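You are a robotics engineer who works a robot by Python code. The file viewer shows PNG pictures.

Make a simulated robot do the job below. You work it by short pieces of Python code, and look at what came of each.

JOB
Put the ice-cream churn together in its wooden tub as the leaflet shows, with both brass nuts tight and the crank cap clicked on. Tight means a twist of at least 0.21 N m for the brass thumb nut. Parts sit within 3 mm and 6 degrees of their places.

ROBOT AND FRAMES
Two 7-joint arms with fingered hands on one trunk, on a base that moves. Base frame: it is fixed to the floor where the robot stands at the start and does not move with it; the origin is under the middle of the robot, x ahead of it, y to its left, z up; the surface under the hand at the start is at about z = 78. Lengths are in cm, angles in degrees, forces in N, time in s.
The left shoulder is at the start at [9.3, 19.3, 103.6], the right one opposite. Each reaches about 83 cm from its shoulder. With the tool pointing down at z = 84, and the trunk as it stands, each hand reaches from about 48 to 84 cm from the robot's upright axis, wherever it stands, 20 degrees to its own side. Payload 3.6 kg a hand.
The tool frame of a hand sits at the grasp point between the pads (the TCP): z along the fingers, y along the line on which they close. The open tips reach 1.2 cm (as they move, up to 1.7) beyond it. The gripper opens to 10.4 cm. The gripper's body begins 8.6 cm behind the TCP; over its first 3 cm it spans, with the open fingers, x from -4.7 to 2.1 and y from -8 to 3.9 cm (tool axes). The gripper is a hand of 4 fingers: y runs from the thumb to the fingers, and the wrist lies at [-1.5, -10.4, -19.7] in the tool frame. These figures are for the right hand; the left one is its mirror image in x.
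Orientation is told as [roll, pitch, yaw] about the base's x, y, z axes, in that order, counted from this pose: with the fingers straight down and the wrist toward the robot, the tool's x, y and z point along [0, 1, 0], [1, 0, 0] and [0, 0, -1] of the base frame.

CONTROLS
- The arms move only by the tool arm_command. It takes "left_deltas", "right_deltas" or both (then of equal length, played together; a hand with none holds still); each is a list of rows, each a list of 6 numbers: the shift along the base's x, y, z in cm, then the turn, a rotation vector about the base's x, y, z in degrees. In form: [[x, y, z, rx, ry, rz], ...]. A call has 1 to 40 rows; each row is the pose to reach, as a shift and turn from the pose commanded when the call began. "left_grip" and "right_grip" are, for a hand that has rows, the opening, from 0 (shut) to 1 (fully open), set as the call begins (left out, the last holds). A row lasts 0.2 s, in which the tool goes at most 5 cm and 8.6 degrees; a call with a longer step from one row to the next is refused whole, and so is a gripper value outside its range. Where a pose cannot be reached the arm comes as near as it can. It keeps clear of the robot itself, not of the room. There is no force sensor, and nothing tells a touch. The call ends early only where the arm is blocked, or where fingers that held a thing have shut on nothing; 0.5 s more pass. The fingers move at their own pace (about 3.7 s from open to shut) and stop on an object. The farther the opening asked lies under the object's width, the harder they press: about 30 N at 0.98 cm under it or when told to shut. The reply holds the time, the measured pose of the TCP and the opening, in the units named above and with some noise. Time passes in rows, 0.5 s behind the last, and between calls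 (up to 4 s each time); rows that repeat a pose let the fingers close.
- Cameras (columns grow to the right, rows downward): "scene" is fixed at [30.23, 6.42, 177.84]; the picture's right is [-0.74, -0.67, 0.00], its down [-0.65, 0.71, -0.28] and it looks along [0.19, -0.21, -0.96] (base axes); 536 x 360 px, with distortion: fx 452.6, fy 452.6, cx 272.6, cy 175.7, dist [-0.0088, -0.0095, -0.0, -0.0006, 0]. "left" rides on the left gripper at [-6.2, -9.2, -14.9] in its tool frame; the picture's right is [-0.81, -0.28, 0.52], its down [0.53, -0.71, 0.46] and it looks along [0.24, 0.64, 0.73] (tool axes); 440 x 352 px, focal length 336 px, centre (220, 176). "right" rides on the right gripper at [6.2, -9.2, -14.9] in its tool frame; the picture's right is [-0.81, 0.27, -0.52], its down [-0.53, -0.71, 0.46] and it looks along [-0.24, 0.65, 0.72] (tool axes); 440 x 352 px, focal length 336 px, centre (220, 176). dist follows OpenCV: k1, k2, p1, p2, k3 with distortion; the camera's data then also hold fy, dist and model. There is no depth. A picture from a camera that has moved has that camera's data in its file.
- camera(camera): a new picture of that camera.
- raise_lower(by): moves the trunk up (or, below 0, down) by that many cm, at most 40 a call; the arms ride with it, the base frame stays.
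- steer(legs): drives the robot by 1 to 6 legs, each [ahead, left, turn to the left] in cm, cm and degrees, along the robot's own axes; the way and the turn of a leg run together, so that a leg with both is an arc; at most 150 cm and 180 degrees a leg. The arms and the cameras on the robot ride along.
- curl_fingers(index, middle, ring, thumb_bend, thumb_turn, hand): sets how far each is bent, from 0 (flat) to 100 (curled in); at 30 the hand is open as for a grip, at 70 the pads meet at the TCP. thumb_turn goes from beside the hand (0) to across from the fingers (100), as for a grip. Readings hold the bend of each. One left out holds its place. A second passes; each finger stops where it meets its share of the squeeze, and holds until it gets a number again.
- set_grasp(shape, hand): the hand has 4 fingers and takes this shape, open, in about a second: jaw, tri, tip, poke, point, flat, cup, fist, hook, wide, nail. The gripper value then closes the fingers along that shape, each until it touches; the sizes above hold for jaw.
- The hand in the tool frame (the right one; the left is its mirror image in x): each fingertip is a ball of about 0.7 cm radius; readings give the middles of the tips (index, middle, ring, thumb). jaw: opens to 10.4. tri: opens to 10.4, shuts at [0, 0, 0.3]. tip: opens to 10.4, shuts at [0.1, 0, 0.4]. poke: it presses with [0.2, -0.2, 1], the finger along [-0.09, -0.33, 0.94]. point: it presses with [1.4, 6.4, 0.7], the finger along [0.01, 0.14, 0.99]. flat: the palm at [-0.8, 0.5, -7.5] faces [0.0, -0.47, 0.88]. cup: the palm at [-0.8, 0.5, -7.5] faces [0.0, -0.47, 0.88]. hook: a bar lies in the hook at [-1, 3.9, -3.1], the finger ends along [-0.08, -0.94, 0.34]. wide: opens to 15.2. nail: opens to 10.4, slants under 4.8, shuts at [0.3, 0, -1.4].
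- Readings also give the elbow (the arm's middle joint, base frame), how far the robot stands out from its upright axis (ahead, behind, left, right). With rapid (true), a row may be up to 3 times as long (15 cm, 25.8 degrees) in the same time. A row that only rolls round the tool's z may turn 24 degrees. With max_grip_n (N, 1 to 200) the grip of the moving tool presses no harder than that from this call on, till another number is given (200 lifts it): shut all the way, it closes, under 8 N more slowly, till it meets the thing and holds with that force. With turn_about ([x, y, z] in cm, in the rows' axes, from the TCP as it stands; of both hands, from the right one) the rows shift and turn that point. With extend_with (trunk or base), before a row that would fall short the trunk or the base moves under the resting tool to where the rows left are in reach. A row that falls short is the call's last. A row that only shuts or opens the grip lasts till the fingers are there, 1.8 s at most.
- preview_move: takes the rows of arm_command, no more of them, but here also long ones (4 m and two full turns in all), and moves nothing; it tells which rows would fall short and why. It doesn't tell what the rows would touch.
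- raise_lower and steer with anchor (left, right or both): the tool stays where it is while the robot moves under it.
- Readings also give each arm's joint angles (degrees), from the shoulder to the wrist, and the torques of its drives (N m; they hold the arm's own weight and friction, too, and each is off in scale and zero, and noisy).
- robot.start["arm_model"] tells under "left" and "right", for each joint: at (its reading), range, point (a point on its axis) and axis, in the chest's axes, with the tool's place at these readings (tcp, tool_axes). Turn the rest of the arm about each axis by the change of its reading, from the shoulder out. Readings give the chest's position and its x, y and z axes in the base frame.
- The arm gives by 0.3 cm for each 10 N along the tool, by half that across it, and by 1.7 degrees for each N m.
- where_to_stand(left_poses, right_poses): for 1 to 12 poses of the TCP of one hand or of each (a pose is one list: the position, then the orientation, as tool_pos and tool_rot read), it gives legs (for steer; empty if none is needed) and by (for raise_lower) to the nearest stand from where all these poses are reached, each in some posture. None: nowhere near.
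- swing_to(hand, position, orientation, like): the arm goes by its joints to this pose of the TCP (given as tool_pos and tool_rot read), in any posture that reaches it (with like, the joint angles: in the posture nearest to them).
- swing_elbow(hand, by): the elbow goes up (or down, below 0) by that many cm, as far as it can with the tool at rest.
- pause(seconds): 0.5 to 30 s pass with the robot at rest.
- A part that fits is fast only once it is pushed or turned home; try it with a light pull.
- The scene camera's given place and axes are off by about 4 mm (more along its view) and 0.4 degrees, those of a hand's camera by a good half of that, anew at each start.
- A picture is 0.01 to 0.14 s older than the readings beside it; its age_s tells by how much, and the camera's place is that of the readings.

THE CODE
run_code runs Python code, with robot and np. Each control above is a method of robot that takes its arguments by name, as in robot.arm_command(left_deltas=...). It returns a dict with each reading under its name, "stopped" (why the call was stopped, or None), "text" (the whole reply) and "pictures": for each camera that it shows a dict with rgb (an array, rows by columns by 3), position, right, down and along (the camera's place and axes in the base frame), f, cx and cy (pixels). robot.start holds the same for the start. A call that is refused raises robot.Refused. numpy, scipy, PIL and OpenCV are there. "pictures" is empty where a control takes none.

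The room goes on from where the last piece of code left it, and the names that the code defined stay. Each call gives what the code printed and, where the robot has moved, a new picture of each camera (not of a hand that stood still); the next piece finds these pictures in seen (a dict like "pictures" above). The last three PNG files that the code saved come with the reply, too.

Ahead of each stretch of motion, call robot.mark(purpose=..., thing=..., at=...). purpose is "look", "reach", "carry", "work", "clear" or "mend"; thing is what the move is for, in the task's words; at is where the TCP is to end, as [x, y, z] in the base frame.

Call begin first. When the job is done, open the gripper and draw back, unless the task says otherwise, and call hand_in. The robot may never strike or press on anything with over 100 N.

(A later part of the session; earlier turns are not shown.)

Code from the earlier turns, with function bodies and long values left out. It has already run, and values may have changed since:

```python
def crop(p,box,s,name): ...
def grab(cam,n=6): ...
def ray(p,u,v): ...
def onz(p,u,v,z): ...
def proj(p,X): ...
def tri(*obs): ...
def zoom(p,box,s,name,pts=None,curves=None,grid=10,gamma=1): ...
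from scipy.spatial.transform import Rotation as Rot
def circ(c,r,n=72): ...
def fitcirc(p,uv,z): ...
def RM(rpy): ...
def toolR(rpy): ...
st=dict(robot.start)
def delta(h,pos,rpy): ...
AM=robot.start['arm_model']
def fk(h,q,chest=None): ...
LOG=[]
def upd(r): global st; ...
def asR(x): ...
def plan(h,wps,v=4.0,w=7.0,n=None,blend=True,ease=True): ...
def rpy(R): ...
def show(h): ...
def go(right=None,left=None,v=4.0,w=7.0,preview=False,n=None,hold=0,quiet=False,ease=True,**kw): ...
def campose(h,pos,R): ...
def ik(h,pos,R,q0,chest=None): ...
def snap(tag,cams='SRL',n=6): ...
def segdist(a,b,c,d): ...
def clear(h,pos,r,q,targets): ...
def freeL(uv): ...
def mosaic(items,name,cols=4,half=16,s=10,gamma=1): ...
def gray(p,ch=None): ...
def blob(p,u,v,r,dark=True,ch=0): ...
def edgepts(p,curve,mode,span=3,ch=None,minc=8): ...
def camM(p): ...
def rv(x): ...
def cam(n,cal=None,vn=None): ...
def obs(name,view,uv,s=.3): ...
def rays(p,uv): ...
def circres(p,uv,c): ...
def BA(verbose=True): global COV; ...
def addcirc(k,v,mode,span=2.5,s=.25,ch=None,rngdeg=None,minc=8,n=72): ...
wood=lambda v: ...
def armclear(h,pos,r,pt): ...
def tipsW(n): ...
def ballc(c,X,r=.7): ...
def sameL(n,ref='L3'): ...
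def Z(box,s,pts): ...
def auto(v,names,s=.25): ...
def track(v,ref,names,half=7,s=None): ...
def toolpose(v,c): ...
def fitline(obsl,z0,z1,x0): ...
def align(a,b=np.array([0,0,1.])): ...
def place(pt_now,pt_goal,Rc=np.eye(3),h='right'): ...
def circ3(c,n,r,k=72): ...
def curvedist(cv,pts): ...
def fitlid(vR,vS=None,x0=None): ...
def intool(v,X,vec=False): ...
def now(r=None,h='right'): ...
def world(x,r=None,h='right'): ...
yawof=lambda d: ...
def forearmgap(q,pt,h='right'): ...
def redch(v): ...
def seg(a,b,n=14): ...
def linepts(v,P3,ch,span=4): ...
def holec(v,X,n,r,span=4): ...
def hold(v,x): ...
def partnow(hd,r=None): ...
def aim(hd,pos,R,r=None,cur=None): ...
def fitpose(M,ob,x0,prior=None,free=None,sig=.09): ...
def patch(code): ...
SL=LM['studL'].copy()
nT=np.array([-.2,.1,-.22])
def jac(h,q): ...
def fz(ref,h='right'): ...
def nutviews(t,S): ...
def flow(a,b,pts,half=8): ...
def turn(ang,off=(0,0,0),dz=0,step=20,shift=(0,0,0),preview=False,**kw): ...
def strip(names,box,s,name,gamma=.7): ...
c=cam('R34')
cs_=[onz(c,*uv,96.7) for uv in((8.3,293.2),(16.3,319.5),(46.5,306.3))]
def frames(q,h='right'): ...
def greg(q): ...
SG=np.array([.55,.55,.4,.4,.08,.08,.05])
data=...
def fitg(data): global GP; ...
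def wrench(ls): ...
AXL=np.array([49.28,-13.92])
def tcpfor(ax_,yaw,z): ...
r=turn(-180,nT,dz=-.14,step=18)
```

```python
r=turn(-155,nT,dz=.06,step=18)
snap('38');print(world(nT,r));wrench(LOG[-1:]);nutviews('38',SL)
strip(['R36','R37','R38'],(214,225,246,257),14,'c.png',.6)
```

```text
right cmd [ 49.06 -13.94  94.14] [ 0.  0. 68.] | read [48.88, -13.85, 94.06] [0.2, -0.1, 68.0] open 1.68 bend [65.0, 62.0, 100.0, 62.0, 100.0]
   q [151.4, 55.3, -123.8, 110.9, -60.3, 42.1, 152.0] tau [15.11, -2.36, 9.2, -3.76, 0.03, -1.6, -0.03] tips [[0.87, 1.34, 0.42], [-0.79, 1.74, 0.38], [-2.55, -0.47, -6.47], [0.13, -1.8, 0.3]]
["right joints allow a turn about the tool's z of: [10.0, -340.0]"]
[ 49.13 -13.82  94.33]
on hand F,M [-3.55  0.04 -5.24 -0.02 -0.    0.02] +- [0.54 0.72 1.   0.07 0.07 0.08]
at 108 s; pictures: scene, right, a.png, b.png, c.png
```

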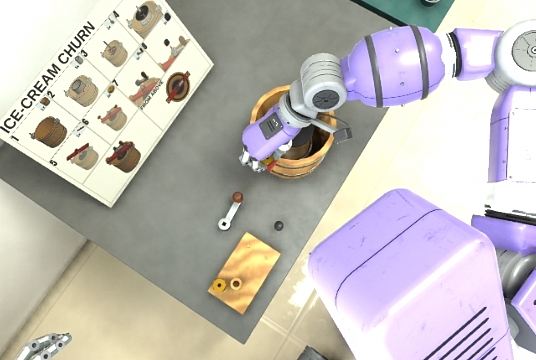

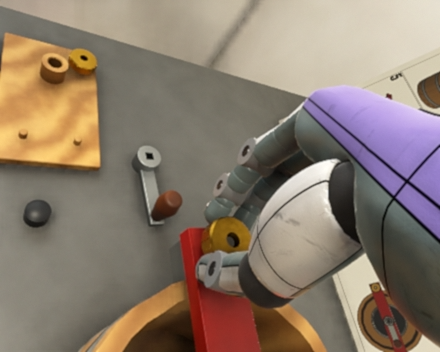

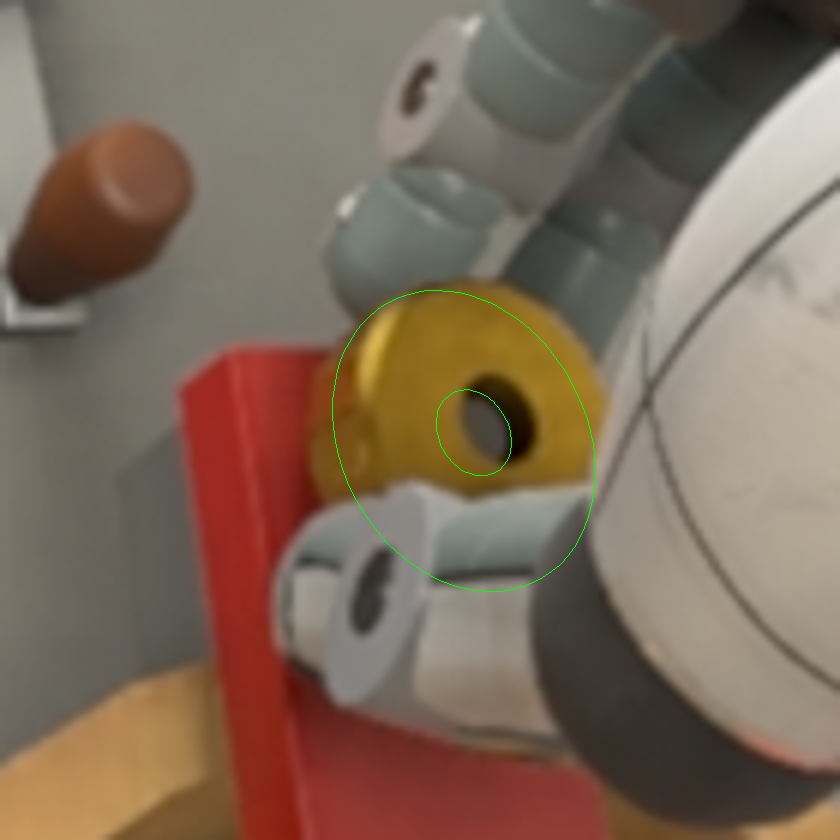

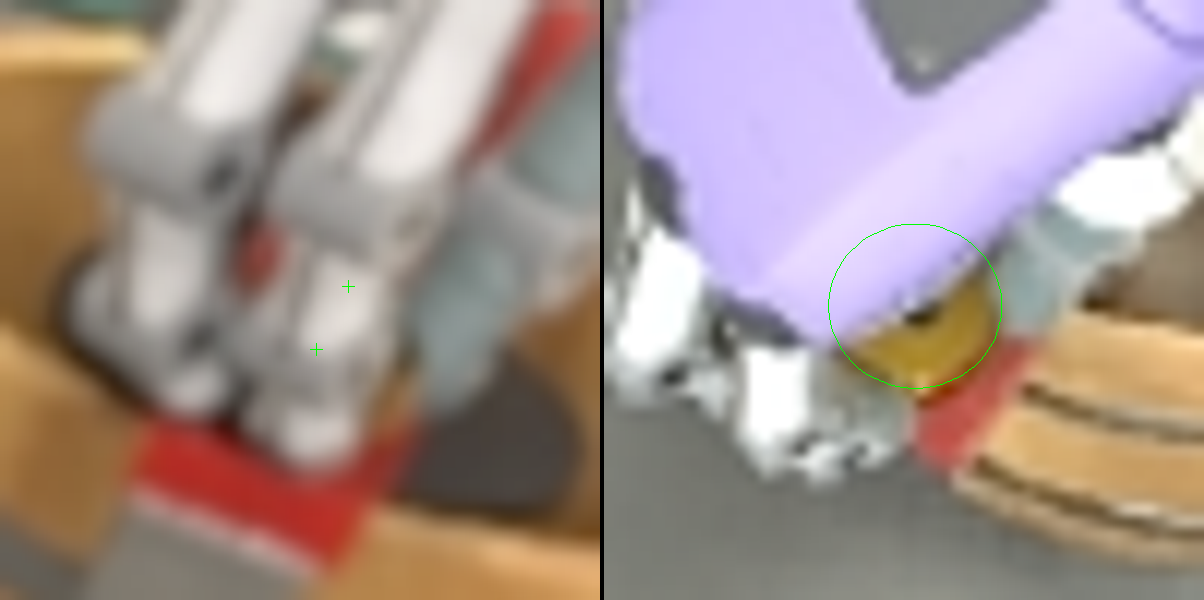

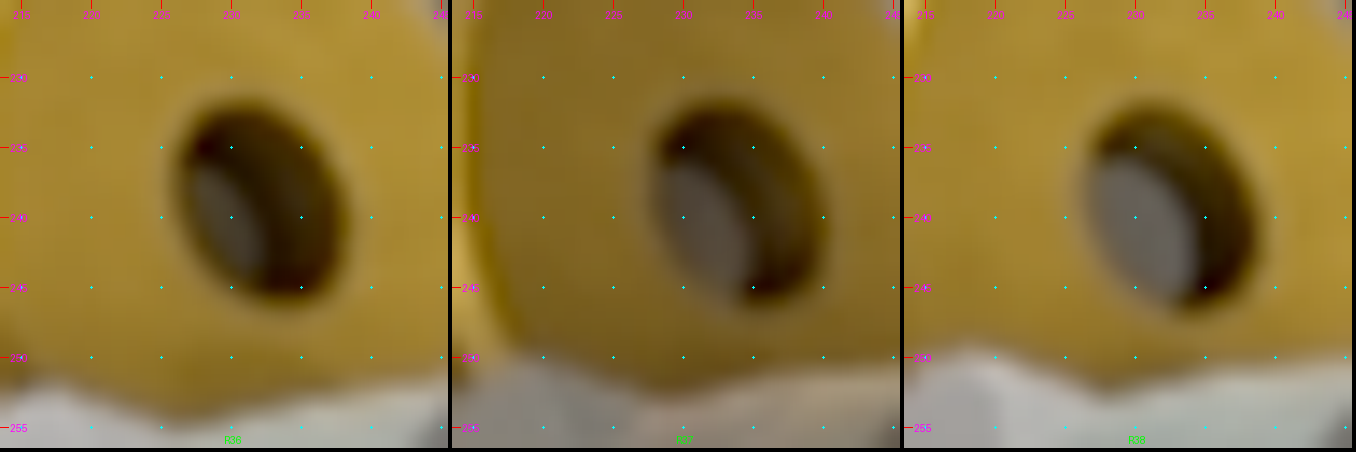

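```python
go([(tcpfor(AXL,68,94.1),None)],right_grip=.42,quiet=True)
turn(335,nT,step=22)
go([(tcpfor(AXL,43,94.12),None)],right_grip=0.0,max_grip_n=20)
snap('39','R');wrench(LOG[-1:])
r=turn(-180,nT,dz=-.1,step=18)
snap('40');print(world(nT,r));wrench(LOG[-1:]);nutviews('40',SL)
strip(['R38','R39','R40'],(214,225,246,257),14,'c.png',.6)
```

```text
["right joints allow a turn about the tool's z of: [10.0, -340.0]"]
right cmd [ 49.07 -13.84  94.1 ] [ 0.  0. 43.] | read [49.03, -13.74, 94.19] [-0.1, -0.4, 43.3] open 4.44 bend [53.0, 53.0, 95.0, 53.0, 100.0]
   q [146.8, 59.4, -115.9, 121.3, -94.3, 44.6, -158.6] tau [10.79, -2.17, 7.21, -1.81, -0.06, -0.55, -0.08] tips [[0.91, 2.87, 0.47], [-0.9, 2.93, 0.35], [-2.46, -0.72, -5.66], [0.03, -2.96, 0.23]]
["right joints allow a turn about the tool's z of: [350.0, 0.0]"]
right cmd [ 49.07 -13.84  94.12] [ 0.  0. 43.] | read [48.98, -13.72, 94.16] [0.0, 0.1, 43.1] open 2.11 bend [64.0, 62.0, 98.0, 61.0, 100.0]
   q [146.9, 59.1, -115.9, 121.0, -94.0, 45.0, -158.5] tau [11.88, -1.9, 7.35, -2.09, -0.3, -0.44, -0.03] tips [[0.83, 1.62, 0.49], [-0.86, 1.67, 0.43], [-2.52, -0.73, -5.96], [0.12, -1.71, 0.28]]
["right joints allow a turn about the tool's z of: [350.0, 0.0]"]
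on hand F,M [ 0.07  1.55 -1.21 -0.01 -0.   -0.01] +- [0.71 0.67 1.08 0.07 0.07 0.07]
right cmd [ 49.49 -14.    94.02] [   0.    0. -137.] | read [49.35, -14.13, 94.08] [0.1, -0.3, -137.4] open 1.91 bend [64.0, 62.0, 100.0, 62.0, 100.0]
   q [142.7, 17.3, -119.9, 78.9, -58.7, 109.2, 9.8] tau [15.79, -1.23, 6.86, -1.81, 0.79, 0.77, -0.05] tips [[0.92, 1.5, 0.27], [-0.86, 1.67, 0.43], [-2.47, -0.39, -6.61], [0.05, -1.69, 0.34]]
["right joints allow a turn about the tool's z of: [160.0, -180.0]"]
[ 49.11 -13.97  94.32]
on hand F,M [ 2.33 -2.9  -1.45  0.03  0.02  0.02] +- [0.55 0.54 0.85 0.07 0.07 0.07]
at 118 s; pictures: scene, right, a.png, b.png, c.png
```

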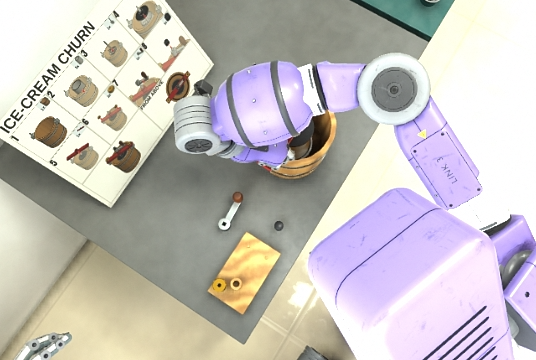

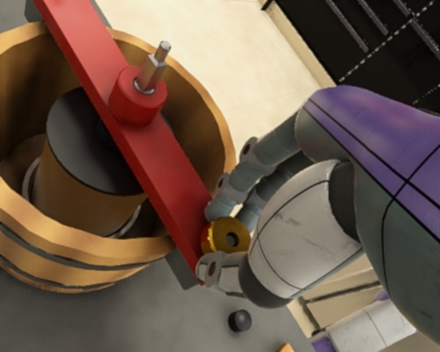

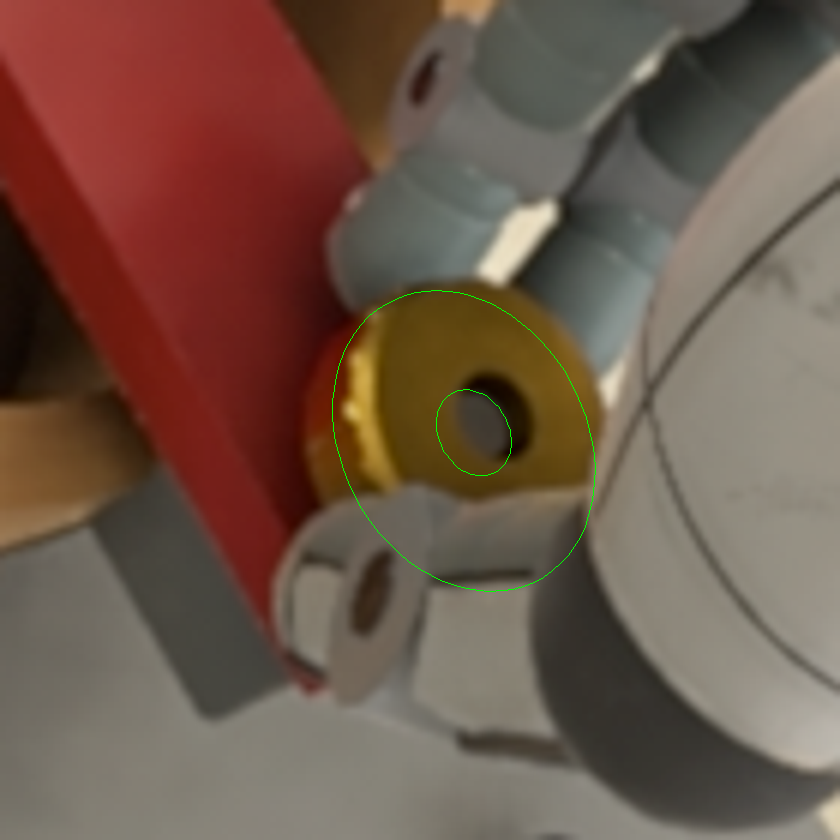

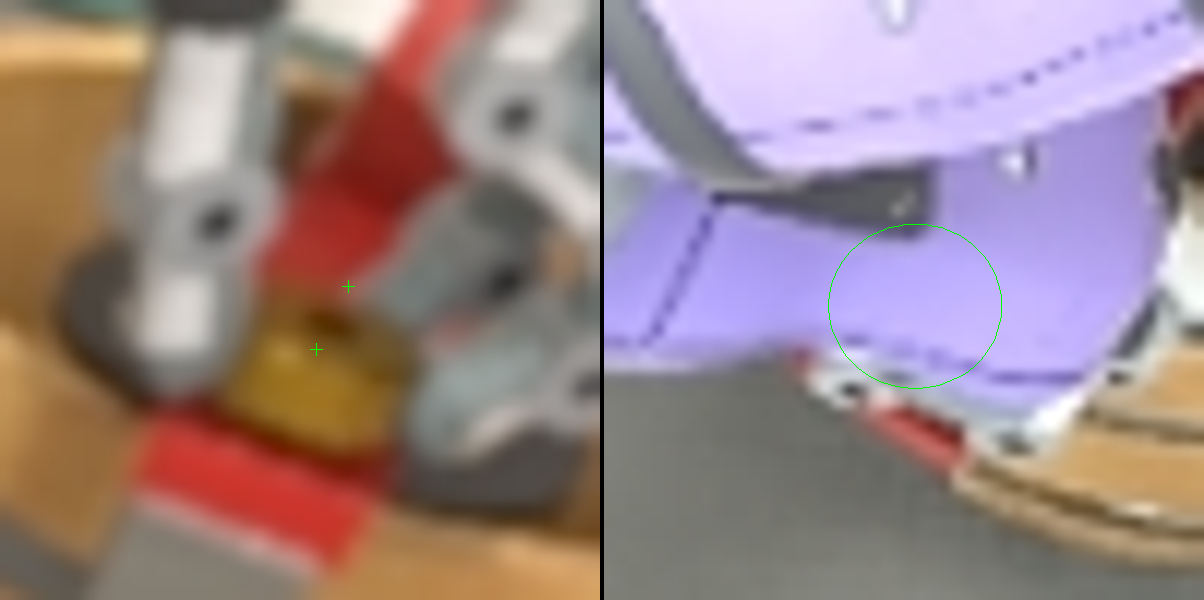

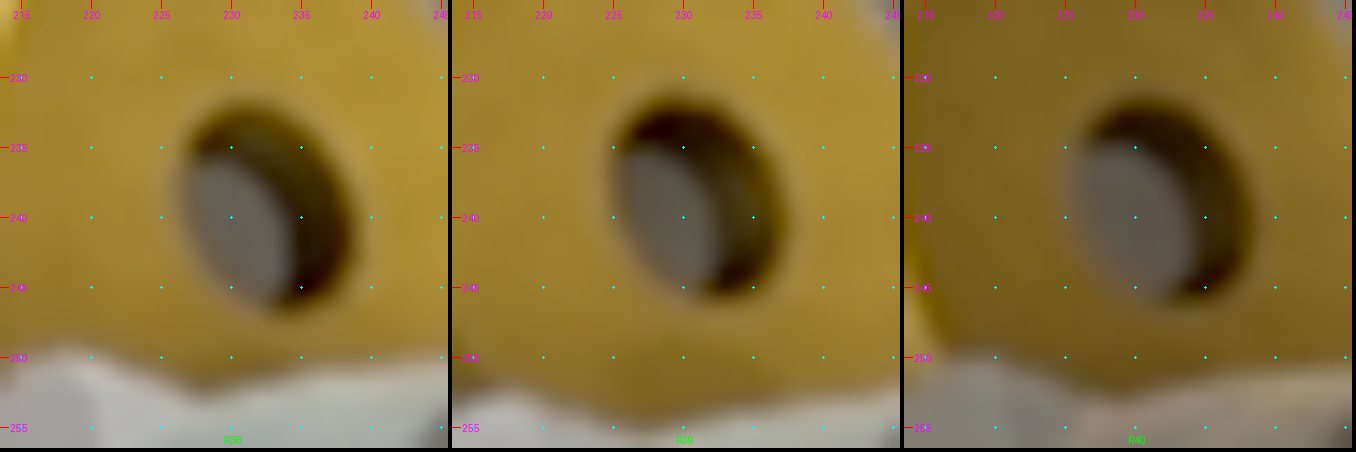

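```python
r=turn(-155,nT,dz=-.07,step=18)
snap('41');print(world(nT,r));wrench(LOG[-1:]);nutviews('41',SL)
strip(['R38','R40','R41'],(214,225,246,257),14,'c.png',.6)
```

```text
right cmd [ 49.06 -13.94  93.95] [ 0.  0. 68.] | read [48.94, -13.8, 93.86] [0.2, -0.4, 67.9] open 1.9 bend [65.0, 63.0, 100.0, 62.0, 100.0]
   q [149.7, 56.0, -122.2, 111.0, -61.6, 42.4, 152.6] tau [12.76, -2.84, 6.6, -2.71, -0.43, -0.85, -0.04] tips [[0.9, 1.43, 0.29], [-0.91, 1.68, 0.3], [-2.47, -0.39, -6.61], [0.0, -1.8, 0.23]]
["right joints allow a turn about the tool's z of: [10.0, -340.0]"]
[ 49.12 -13.78  94.09]
on hand F,M [-3.16  0.74  1.6   0.02  0.01  0.08] +- [0.54 0.72 0.99 0.07 0.07 0.08]
at 120 s; pictures: scene, right, a.png, b.png, c.png
```

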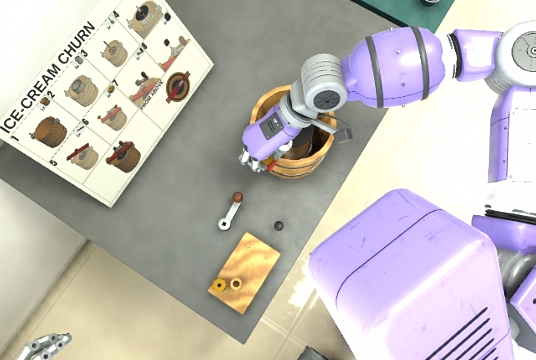

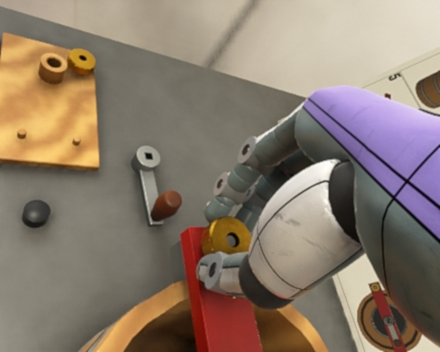

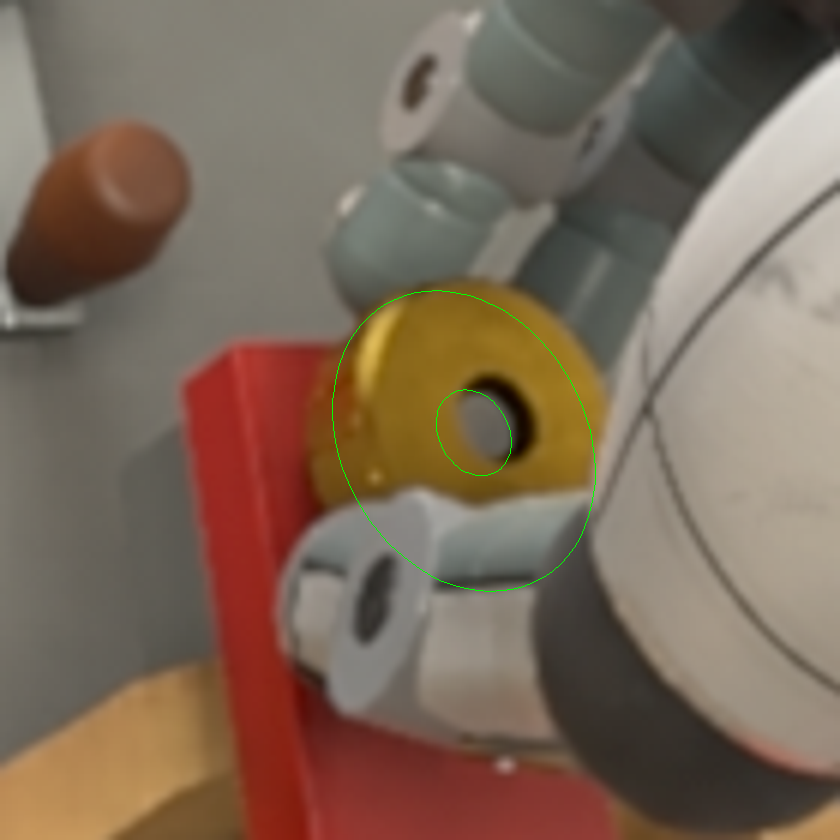

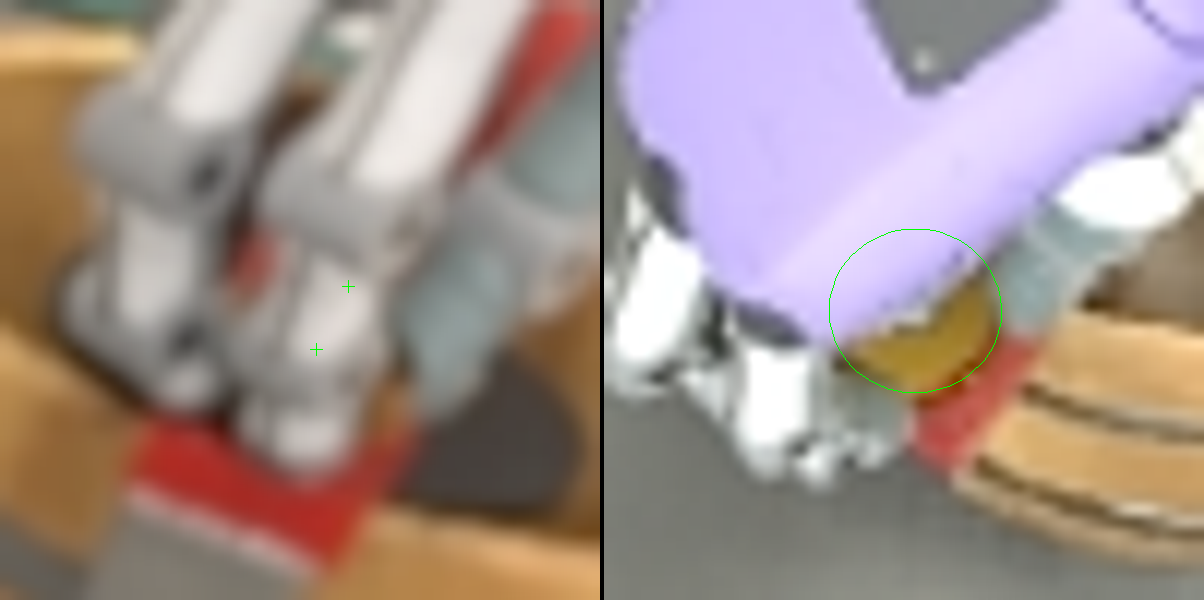

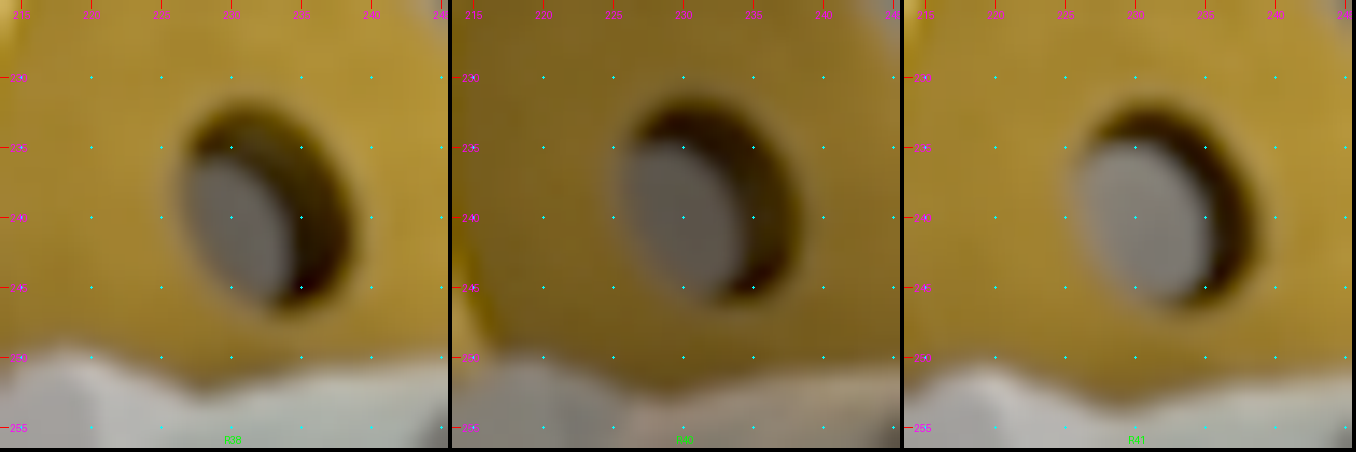

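```python
go([(tcpfor(AXL,68,94.0),None)],right_grip=.42,quiet=True)
turn(335,nT,step=22)
go([(tcpfor(AXL,43,94.0),None)],right_grip=0.0,max_grip_n=18)
snap('42','R');wrench(LOG[-1:])
names=['R42']
for i in range(4):
    r=turn(-80,nT,dz=-.02,step=18);t_=str(43+i);snap(t_);names.append('R'+t_);w=wrench(LOG[-1:])
    if w[5]>.14: break
nutviews(t_,SL);strip(names,(214,225,246,257),14,'c.png',.6)
```

```text
["right joints allow a turn about the tool's z of: [10.0, -340.0]"]
right cmd [ 49.07 -13.84  94.  ] [ 0.  0. 43.] | read [49.01, -13.86, 94.07] [0.0, -0.4, 43.0] open 4.37 bend [53.0, 53.0, 95.0, 54.0, 100.0]
   q [146.8, 59.3, -116.2, 121.0, -94.3, 44.3, -158.7] tau [11.21, -3.01, 7.69, -1.84, -0.16, -0.64, 0.06] tips [[0.93, 2.84, 0.47], [-0.95, 2.87, 0.39], [-2.54, -0.69, -5.61], [0.0, -3.04, 0.32]]
["right joints allow a turn about the tool's z of: [350.0, 0.0]"]
right cmd [ 49.07 -13.84  94.  ] [ 0.  0. 43.] | read [48.99, -13.87, 94.03] [0.1, -0.4, 43.0] open 1.95 bend [63.0, 63.0, 99.0, 62.0, 100.0]
   q [146.7, 59.3, -116.2, 121.0, -94.3, 44.3, -158.4] tau [11.82, -3.05, 7.32, -1.37, -0.14, -0.9, 0.09] tips [[0.85, 1.61, 0.46], [-0.85, 1.67, 0.44], [-2.56, -0.67, -6.14], [-0.06, -1.82, 0.29]]
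["right joints allow a turn about the tool's z of: [350.0, 0.0]"]
on hand F,M [-0.65 -1.49  0.06  0.    0.01  0.04] +- [0.72 0.67 1.08 0.07 0.07 0.08]
right cmd [ 49.32 -13.7   93.98] [  0.   0. -37.] | read [49.25, -13.67, 94.08] [0.2, -0.3, -36.8] open 1.87 bend [64.0, 62.0, 100.0, 63.0, 100.0]
   q [146.7, 35.9, -114.0, 123.2, -109.9, 91.4, -57.2] tau [13.38, -1.79, 7.26, -2.69, -1.01, -0.13, 0.18] tips [[0.92, 1.6, 0.29], [-0.92, 1.7, 0.4], [-2.45, -0.33, -6.61], [-0.13, -1.77, 0.32]]
["right joints allow a turn about the tool's z of: [270.0, -80.0]"]
on hand F,M [-2.06 -2.66 -0.29  0.   -0.01  0.07] +- [0.68 0.51 1.01 0.07 0.07 0.07]
right cmd [ 49.5  -13.92  93.96] [   0.    0. -117.] | read [49.28, -13.88, 94.01] [0.1, -0.3, -116.8] open 1.88 bend [64.0, 63.0, 100.0, 62.0, 100.0]
   q [143.4, 17.9, -118.0, 87.1, -69.1, 108.8, -2.8] tau [16.68, 0.53, 5.2, -3.71, -0.89, 0.59, 0.2] tips [[0.92, 1.6, 0.29], [-0.94, 1.71, 0.39], [-2.45, -0.33, -6.61], [-0.13, -1.77, 0.32]]
["right joints allow a turn about the tool's z of: [180.0, -160.0]"]
on hand F,M [-3.73  0.85 -0.32 -0.   -0.    0.08] +- [0.5  0.58 0.85 0.07 0.07 0.07]
right cmd [ 49.32 -14.14  93.94] [  0.   0. 163.] | read [49.1, -13.91, 93.89] [0.1, 0.1, 163.0] open 1.96 bend [63.0, 63.0, 100.0, 62.0, 100.0]
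   q [140.8, 26.6, -120.5, 72.5, -36.7, 97.6, 53.4] tau [15.87, -0.58, 5.05, -2.66, 0.06, 0.29, 0.05] tips [[0.8, 1.53, 0.3], [-0.94, 1.71, 0.39], [-2.45, -0.33, -6.61], [-0.04, -1.87, 0.27]]
["right joints allow a turn about the tool's z of: [100.0, -240.0]"]
on hand F,M [-1.26  1.03  1.97  0.02  0.01  0.04] +- [0.61 0.45 0.83 0.07 0.07 0.07]
right cmd [ 49.07 -13.99  93.92] [ 0.  0. 83.] | read [48.99, -13.97, 93.75] [0.0, 0.0, 82.9] open 1.9 bend [64.0, 63.0, 100.0, 62.0, 100.0]
   q [147.1, 52.9, -120.1, 103.8, -49.2, 50.4, 129.9] tau [12.88, -2.66, 7.28, -2.25, 0.41, 0.02, -0.01] tips [[0.8, 1.53, 0.3], [-0.86, 1.7, 0.38], [-2.45, -0.33, -6.61], [-0.06, -1.77, 0.36]]
["right joints allow a turn about the tool's z of: [30.0, -320.0]"]
on hand F,M [ 1.23  1.47 -1.27 -0.   -0.02 -0.08] +- [0.48 0.69 0.92 0.07 0.07 0.07]
at 135 s; pictures: scene, right, a.png, b.png, c.png
```

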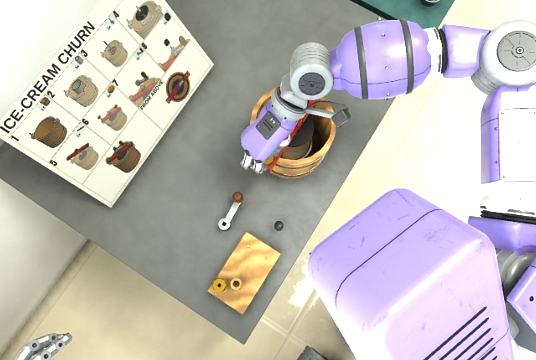

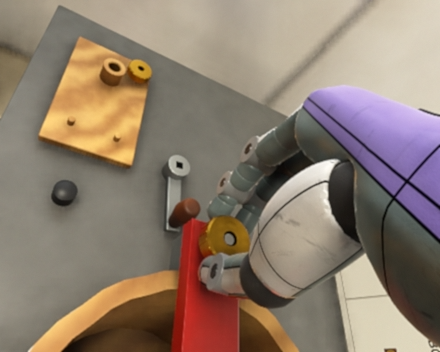

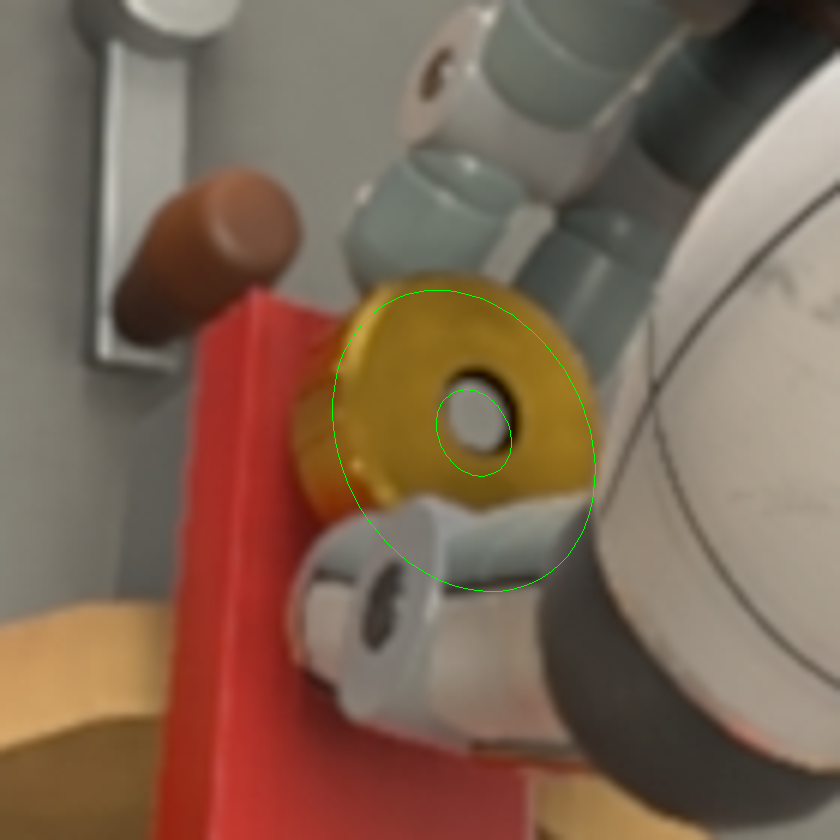

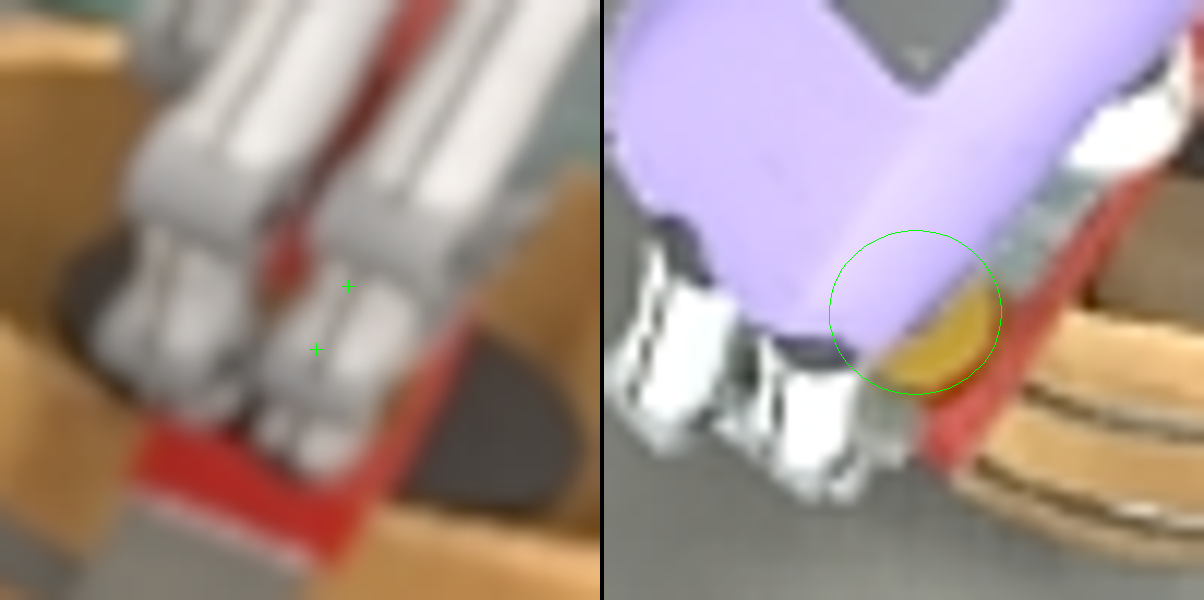

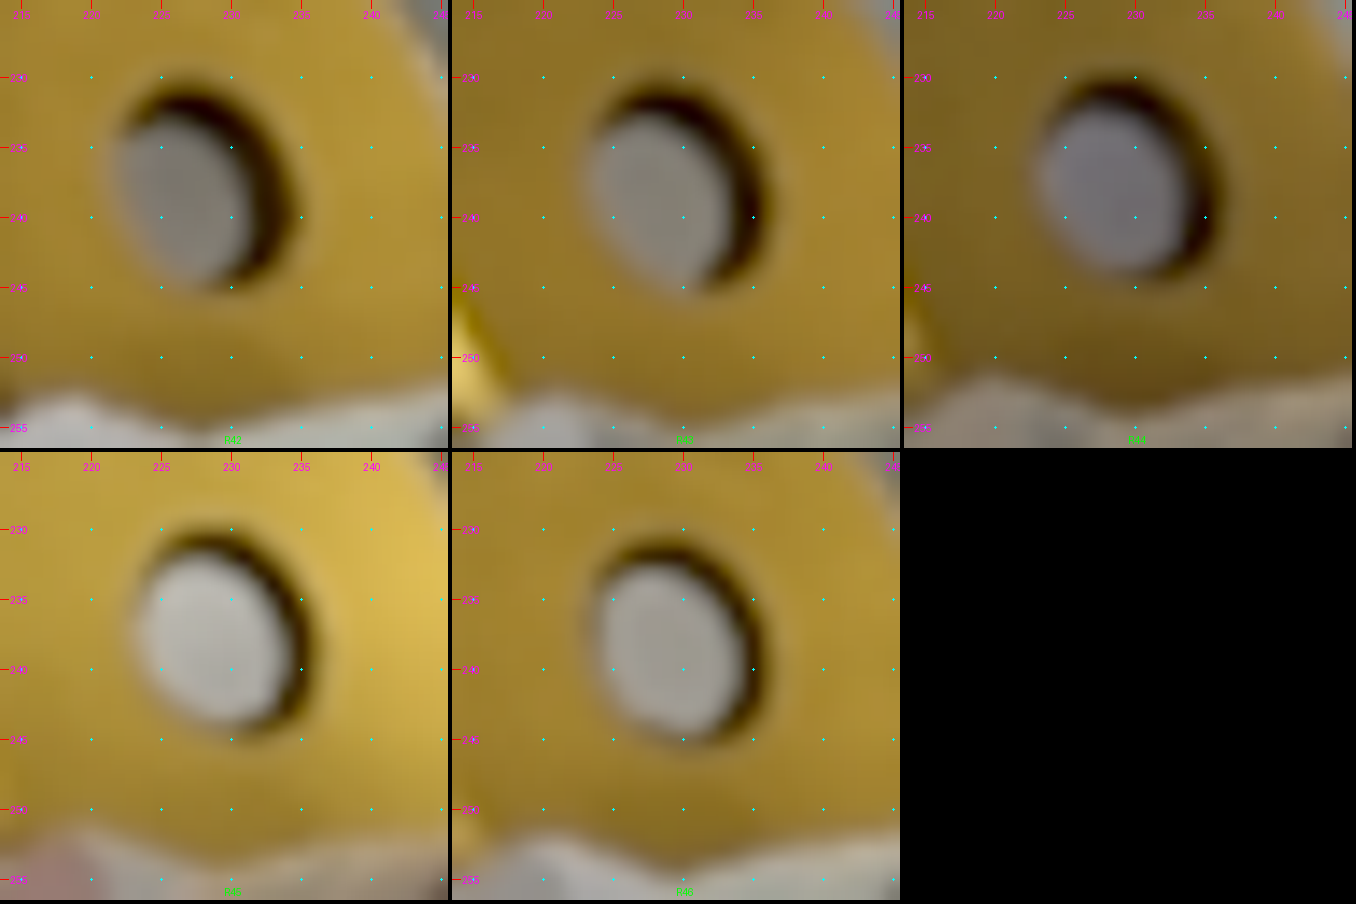

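```python
go([(tcpfor(AXL,83,93.92),None)],right_grip=.42,quiet=True)
turn(320,nT,step=22)
snap('47');wrench(LOG[-1:])
go([(tcpfor(AXL,43,93.9),None)],right_grip=0.0,max_grip_n=20)
wrench(LOG[-1:])
names=['R47']
for i in range(3):
    r=turn(-108,nT,dz=-.025,step=18);t_=str(48+i);snap(t_);names.append('R'+t_);w=wrench(LOG[-1:])
    if w[5]>.14: break
nutviews(t_,SL);strip(names,(214,225,246,257),14,'c.png',.6)
```

```text
["right joints allow a turn about the tool's z of: [30.0, -320.0]"]
right cmd [ 49.07 -13.84  93.92] [ 0.  0. 43.] | read [49.04, -13.91, 93.91] [0.0, 0.0, 43.1] open 4.38 bend [53.0, 53.0, 95.0, 53.0, 100.0]
   q [146.2, 59.4, -115.4, 121.0, -94.1, 45.0, -158.9] tau [11.13, -2.99, 7.64, -1.63, -0.03, -0.46, -0.01] tips [[0.9, 2.87, 0.39], [-0.93, 2.83, 0.38], [-2.51, -0.71, -5.61], [0.04, -3.02, 0.32]]
["right joints allow a turn about the tool's z of: [350.0, 0.0]"]
on hand F,M [ 1.14  0.52 -0.81  0.01 -0.01 -0.04] +- [0.71 0.67 1.08 0.07 0.07 0.07]
right cmd [ 49.07 -13.84  93.9 ] [ 0.  0. 43.] | read [48.98, -13.82, 93.91] [0.1, 0.0, 43.0] open 2.11 bend [63.0, 62.0, 98.0, 62.0, 100.0]
   q [146.2, 59.4, -115.4, 121.1, -94.2, 45.0, -158.6] tau [11.42, -1.23, 7.59, -2.33, -0.48, -0.5, -0.09] tips [[0.84, 1.54, 0.46], [-0.91, 1.78, 0.42], [-2.53, -0.67, -5.92], [0.16, -1.68, 0.23]]
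["right joints allow a turn about the tool's z of: [350.0, 0.0]"]
on hand F,M [-1.04  1.68 -0.87 -0.02  0.   -0.05] +- [0.71 0.67 1.08 0.07 0.07 0.07]
right cmd [ 49.42 -13.74  93.88] [  0.   0. -65.] | read [49.4, -13.61, 94.08] [0.1, 0.1, -65.3] open 1.72 bend [65.0, 62.0, 100.0, 62.0, 100.0]
   q [144.5, 27.5, -112.9, 111.7, -96.7, 102.2, -35.8] tau [13.63, 0.05, 6.23, -2.5, -0.43, 0.9, 0.16] tips [[0.9, 1.4, 0.4], [-0.73, 1.72, 0.39], [-2.5, -0.33, -6.58], [-0.08, -1.85, 0.31]]
["right joints allow a turn about the tool's z of: [240.0, -110.0]"]
on hand F,M [ 0.1   0.74 -0.34  0.   -0.    0.19] +- [0.55 0.57 0.93 0.07 0.07 0.07]
at 144 s; pictures: scene, right, a.png, b.png, c.png
```

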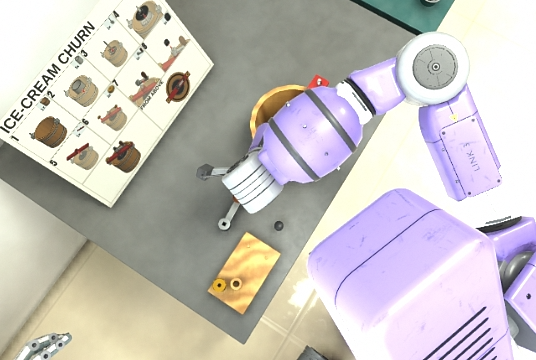

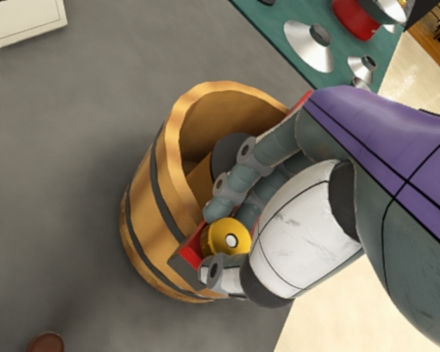

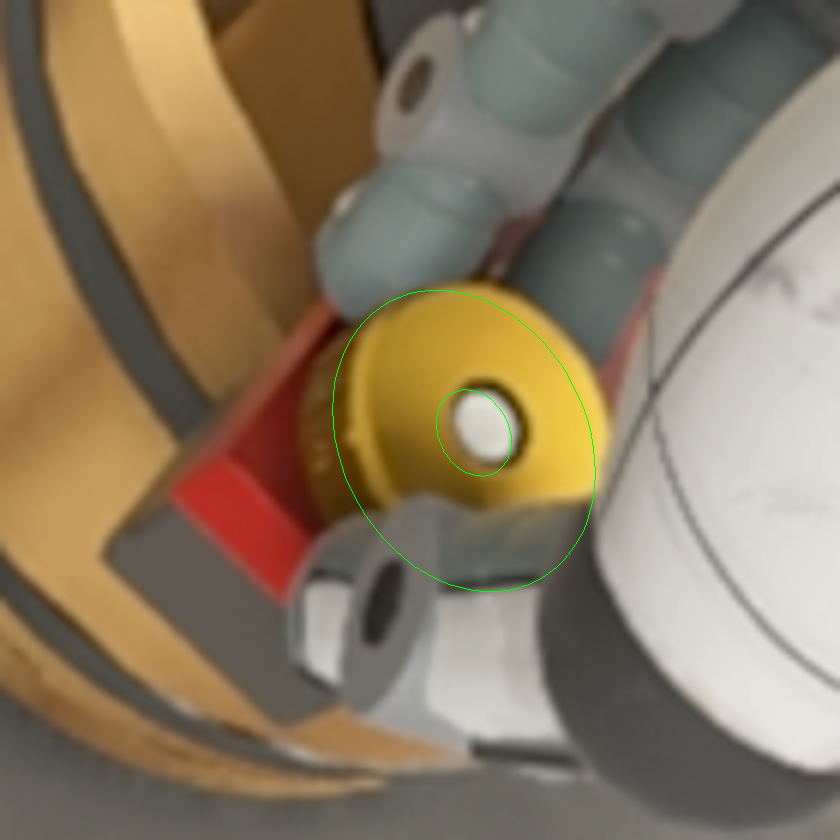

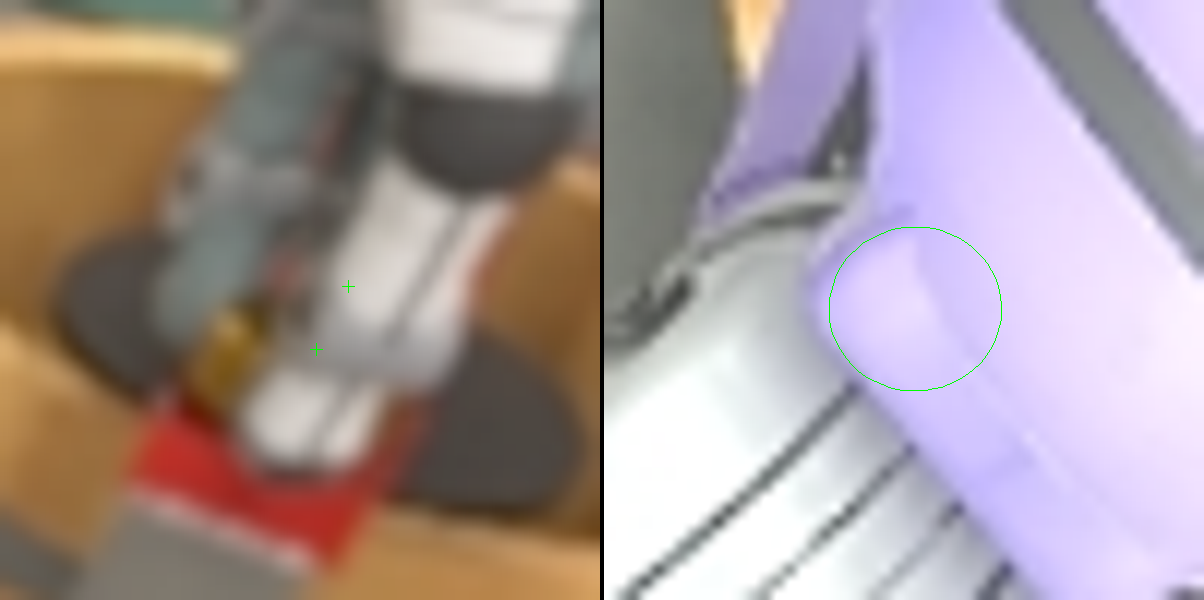

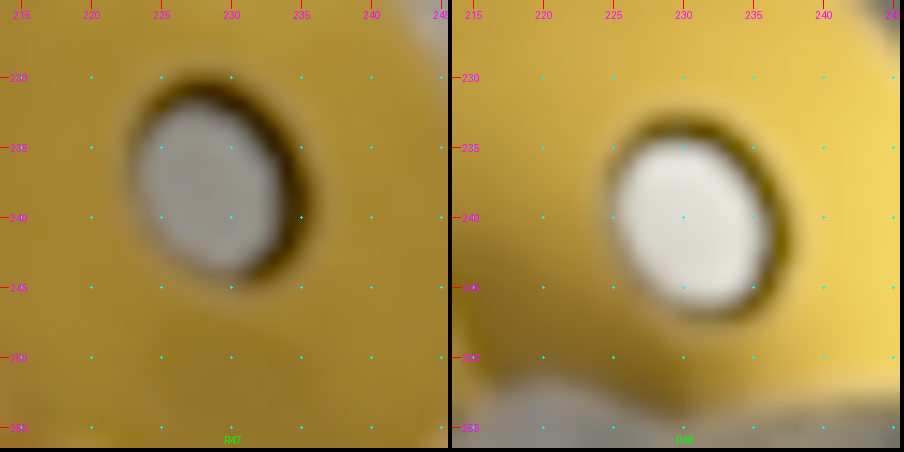

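```python
def measure(n=2):
    for i in range(n): upd(robot.pause(seconds=.5))
    return wrench(LOG[-n-1:])
r=turn(-25,nT,step=7,right_grip=0.0,max_grip_n=27);measure();snap('49')
strip(['R47','R48','R49'],(185,190,265,300),5,'c.png',.7)
strip(['S28','S49'],(245,70,345,185),6,'b.png',1)
```

```text
right cmd [ 49.48 -13.82  93.88] [  0.   0. -90.] | read [49.61, -13.71, 93.86] [-0.1, 0.0, -89.9] open 1.64 bend [66.0, 62.0, 100.0, 62.0, 100.0]
   q [145.9, 20.8, -117.5, 99.6, -82.0, 104.3, -20.0] tau [14.25, 0.22, 5.52, -1.76, 0.36, 1.26, 0.04] tips [[0.99, 1.24, 0.25], [-1.07, 1.79, 0.41], [-2.5, -0.33, -6.58], [0.08, -1.52, 0.23]]
["right joints allow a turn about the tool's z of: [210.0, -140.0]"]
on hand F,M [ 3.14  0.8  -0.46 -0.01 -0.01  0.11] +- [0.37 0.4  0.52 0.07 0.06 0.05]
at 146 s; pictures: scene, right, c.png, b.png
```

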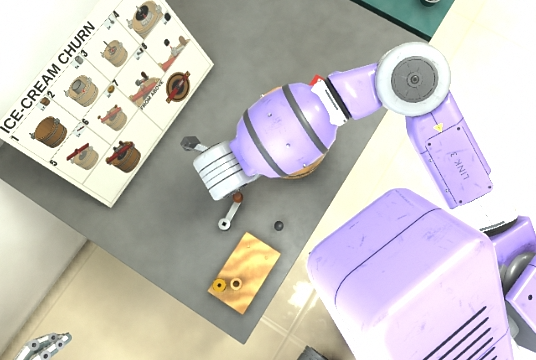

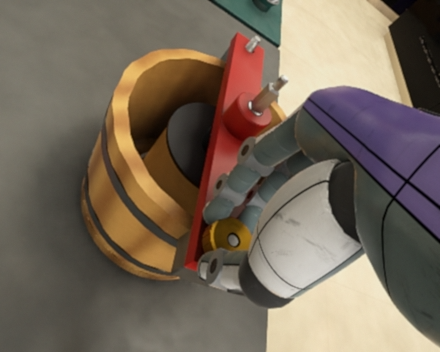

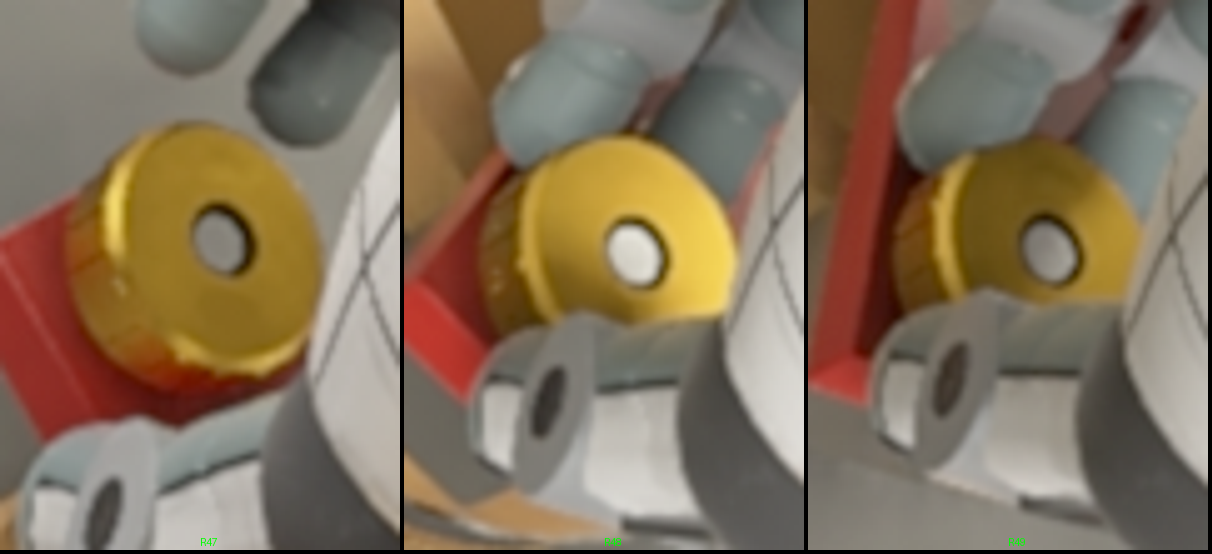

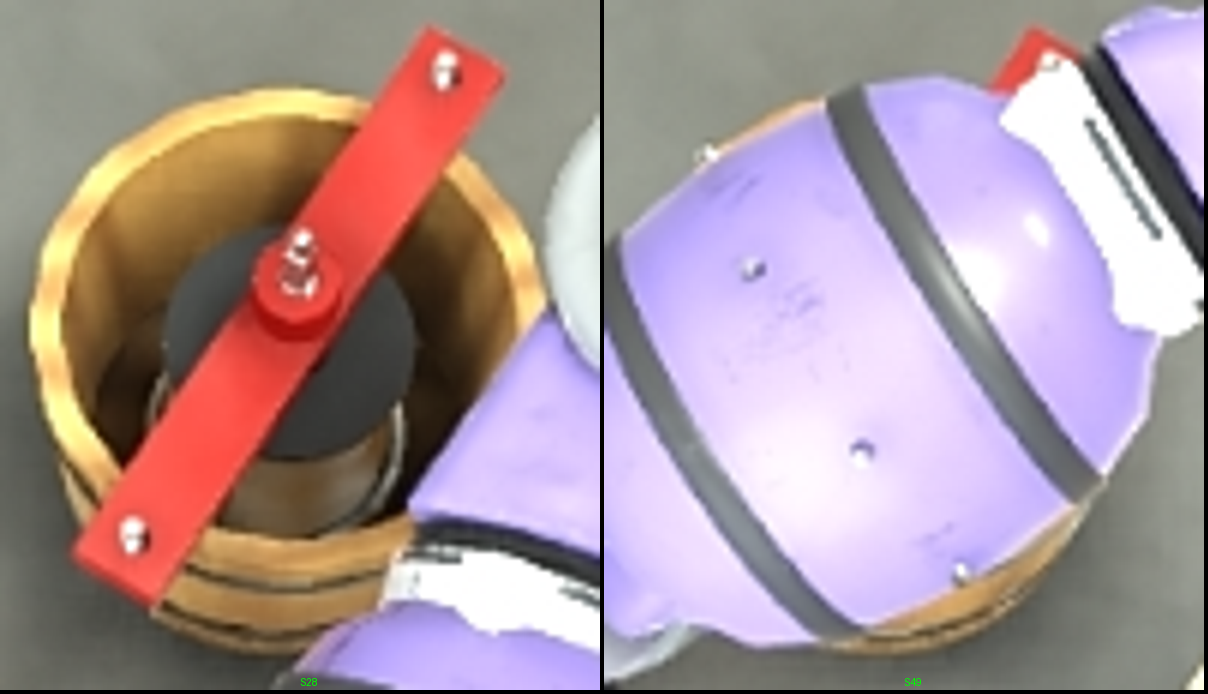

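```python
names=['R49']
for i in range(2):
    r=turn(-45,nT,step=15);t_=str(50+i);snap(t_);names.append('R'+t_);w=measure(1)
    if w[5]>.25: break
strip(names,(185,190,265,300),5,'a.png',.7);strip(names,(216,225,248,257),14,'c.png',.6)
strip(['S28','S'+t_],(245,70,345,185),6,'b.png',1)
```

```text
right cmd [ 49.49 -13.99  93.88] [   0.    0. -135.] | read [49.66, -14.06, 93.86] [0.0, -0.4, -134.9] open 1.57 bend [68.0, 61.0, 100.0, 62.0, 100.0]
   q [144.0, 16.2, -122.4, 78.9, -58.2, 108.0, 6.5] tau [15.36, -0.36, 6.18, -0.92, 1.76, 0.89, -0.09] tips [[1.05, 1.05, 0.33], [-1.24, 1.86, 0.35], [-2.5, -0.33, -6.58], [-0.61, -1.66, 0.19]]
["right joints allow a turn about the tool's z of: [160.0, -180.0]"]
on hand F,M [ 2.95 -2.38 -0.21 -0.04  0.01  0.12] +- [0.45 0.42 0.6  0.06 0.07 0.05]
right cmd [ 49.38 -14.12  93.88] [   0.    0. -180.] | read [49.12, -14.08, 93.63] [0.2, -0.5, -179.8] open 1.4 bend [71.0, 71.0, 100.0, 77.0, 97.0]
   q [141.2, 21.7, -122.2, 70.8, -40.4, 103.5, 39.6] tau [18.1, -0.08, 6.79, -4.03, -0.24, -0.34, -0.04] tips [[0.75, 0.69, 0.2], [-0.79, 0.68, -0.05], [-2.5, -0.33, -6.58], [1.08, 0.35, -0.5]]
["right joints allow a turn about the tool's z of: [120.0, -230.0]"]
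on hand F,M [-6.34 -0.04 -1.63  0.03  0.01  0.01] +- [0.5  0.37 0.59 0.06 0.07 0.05]
at 150 s; pictures: scene, right, a.png, c.png, b.png
```

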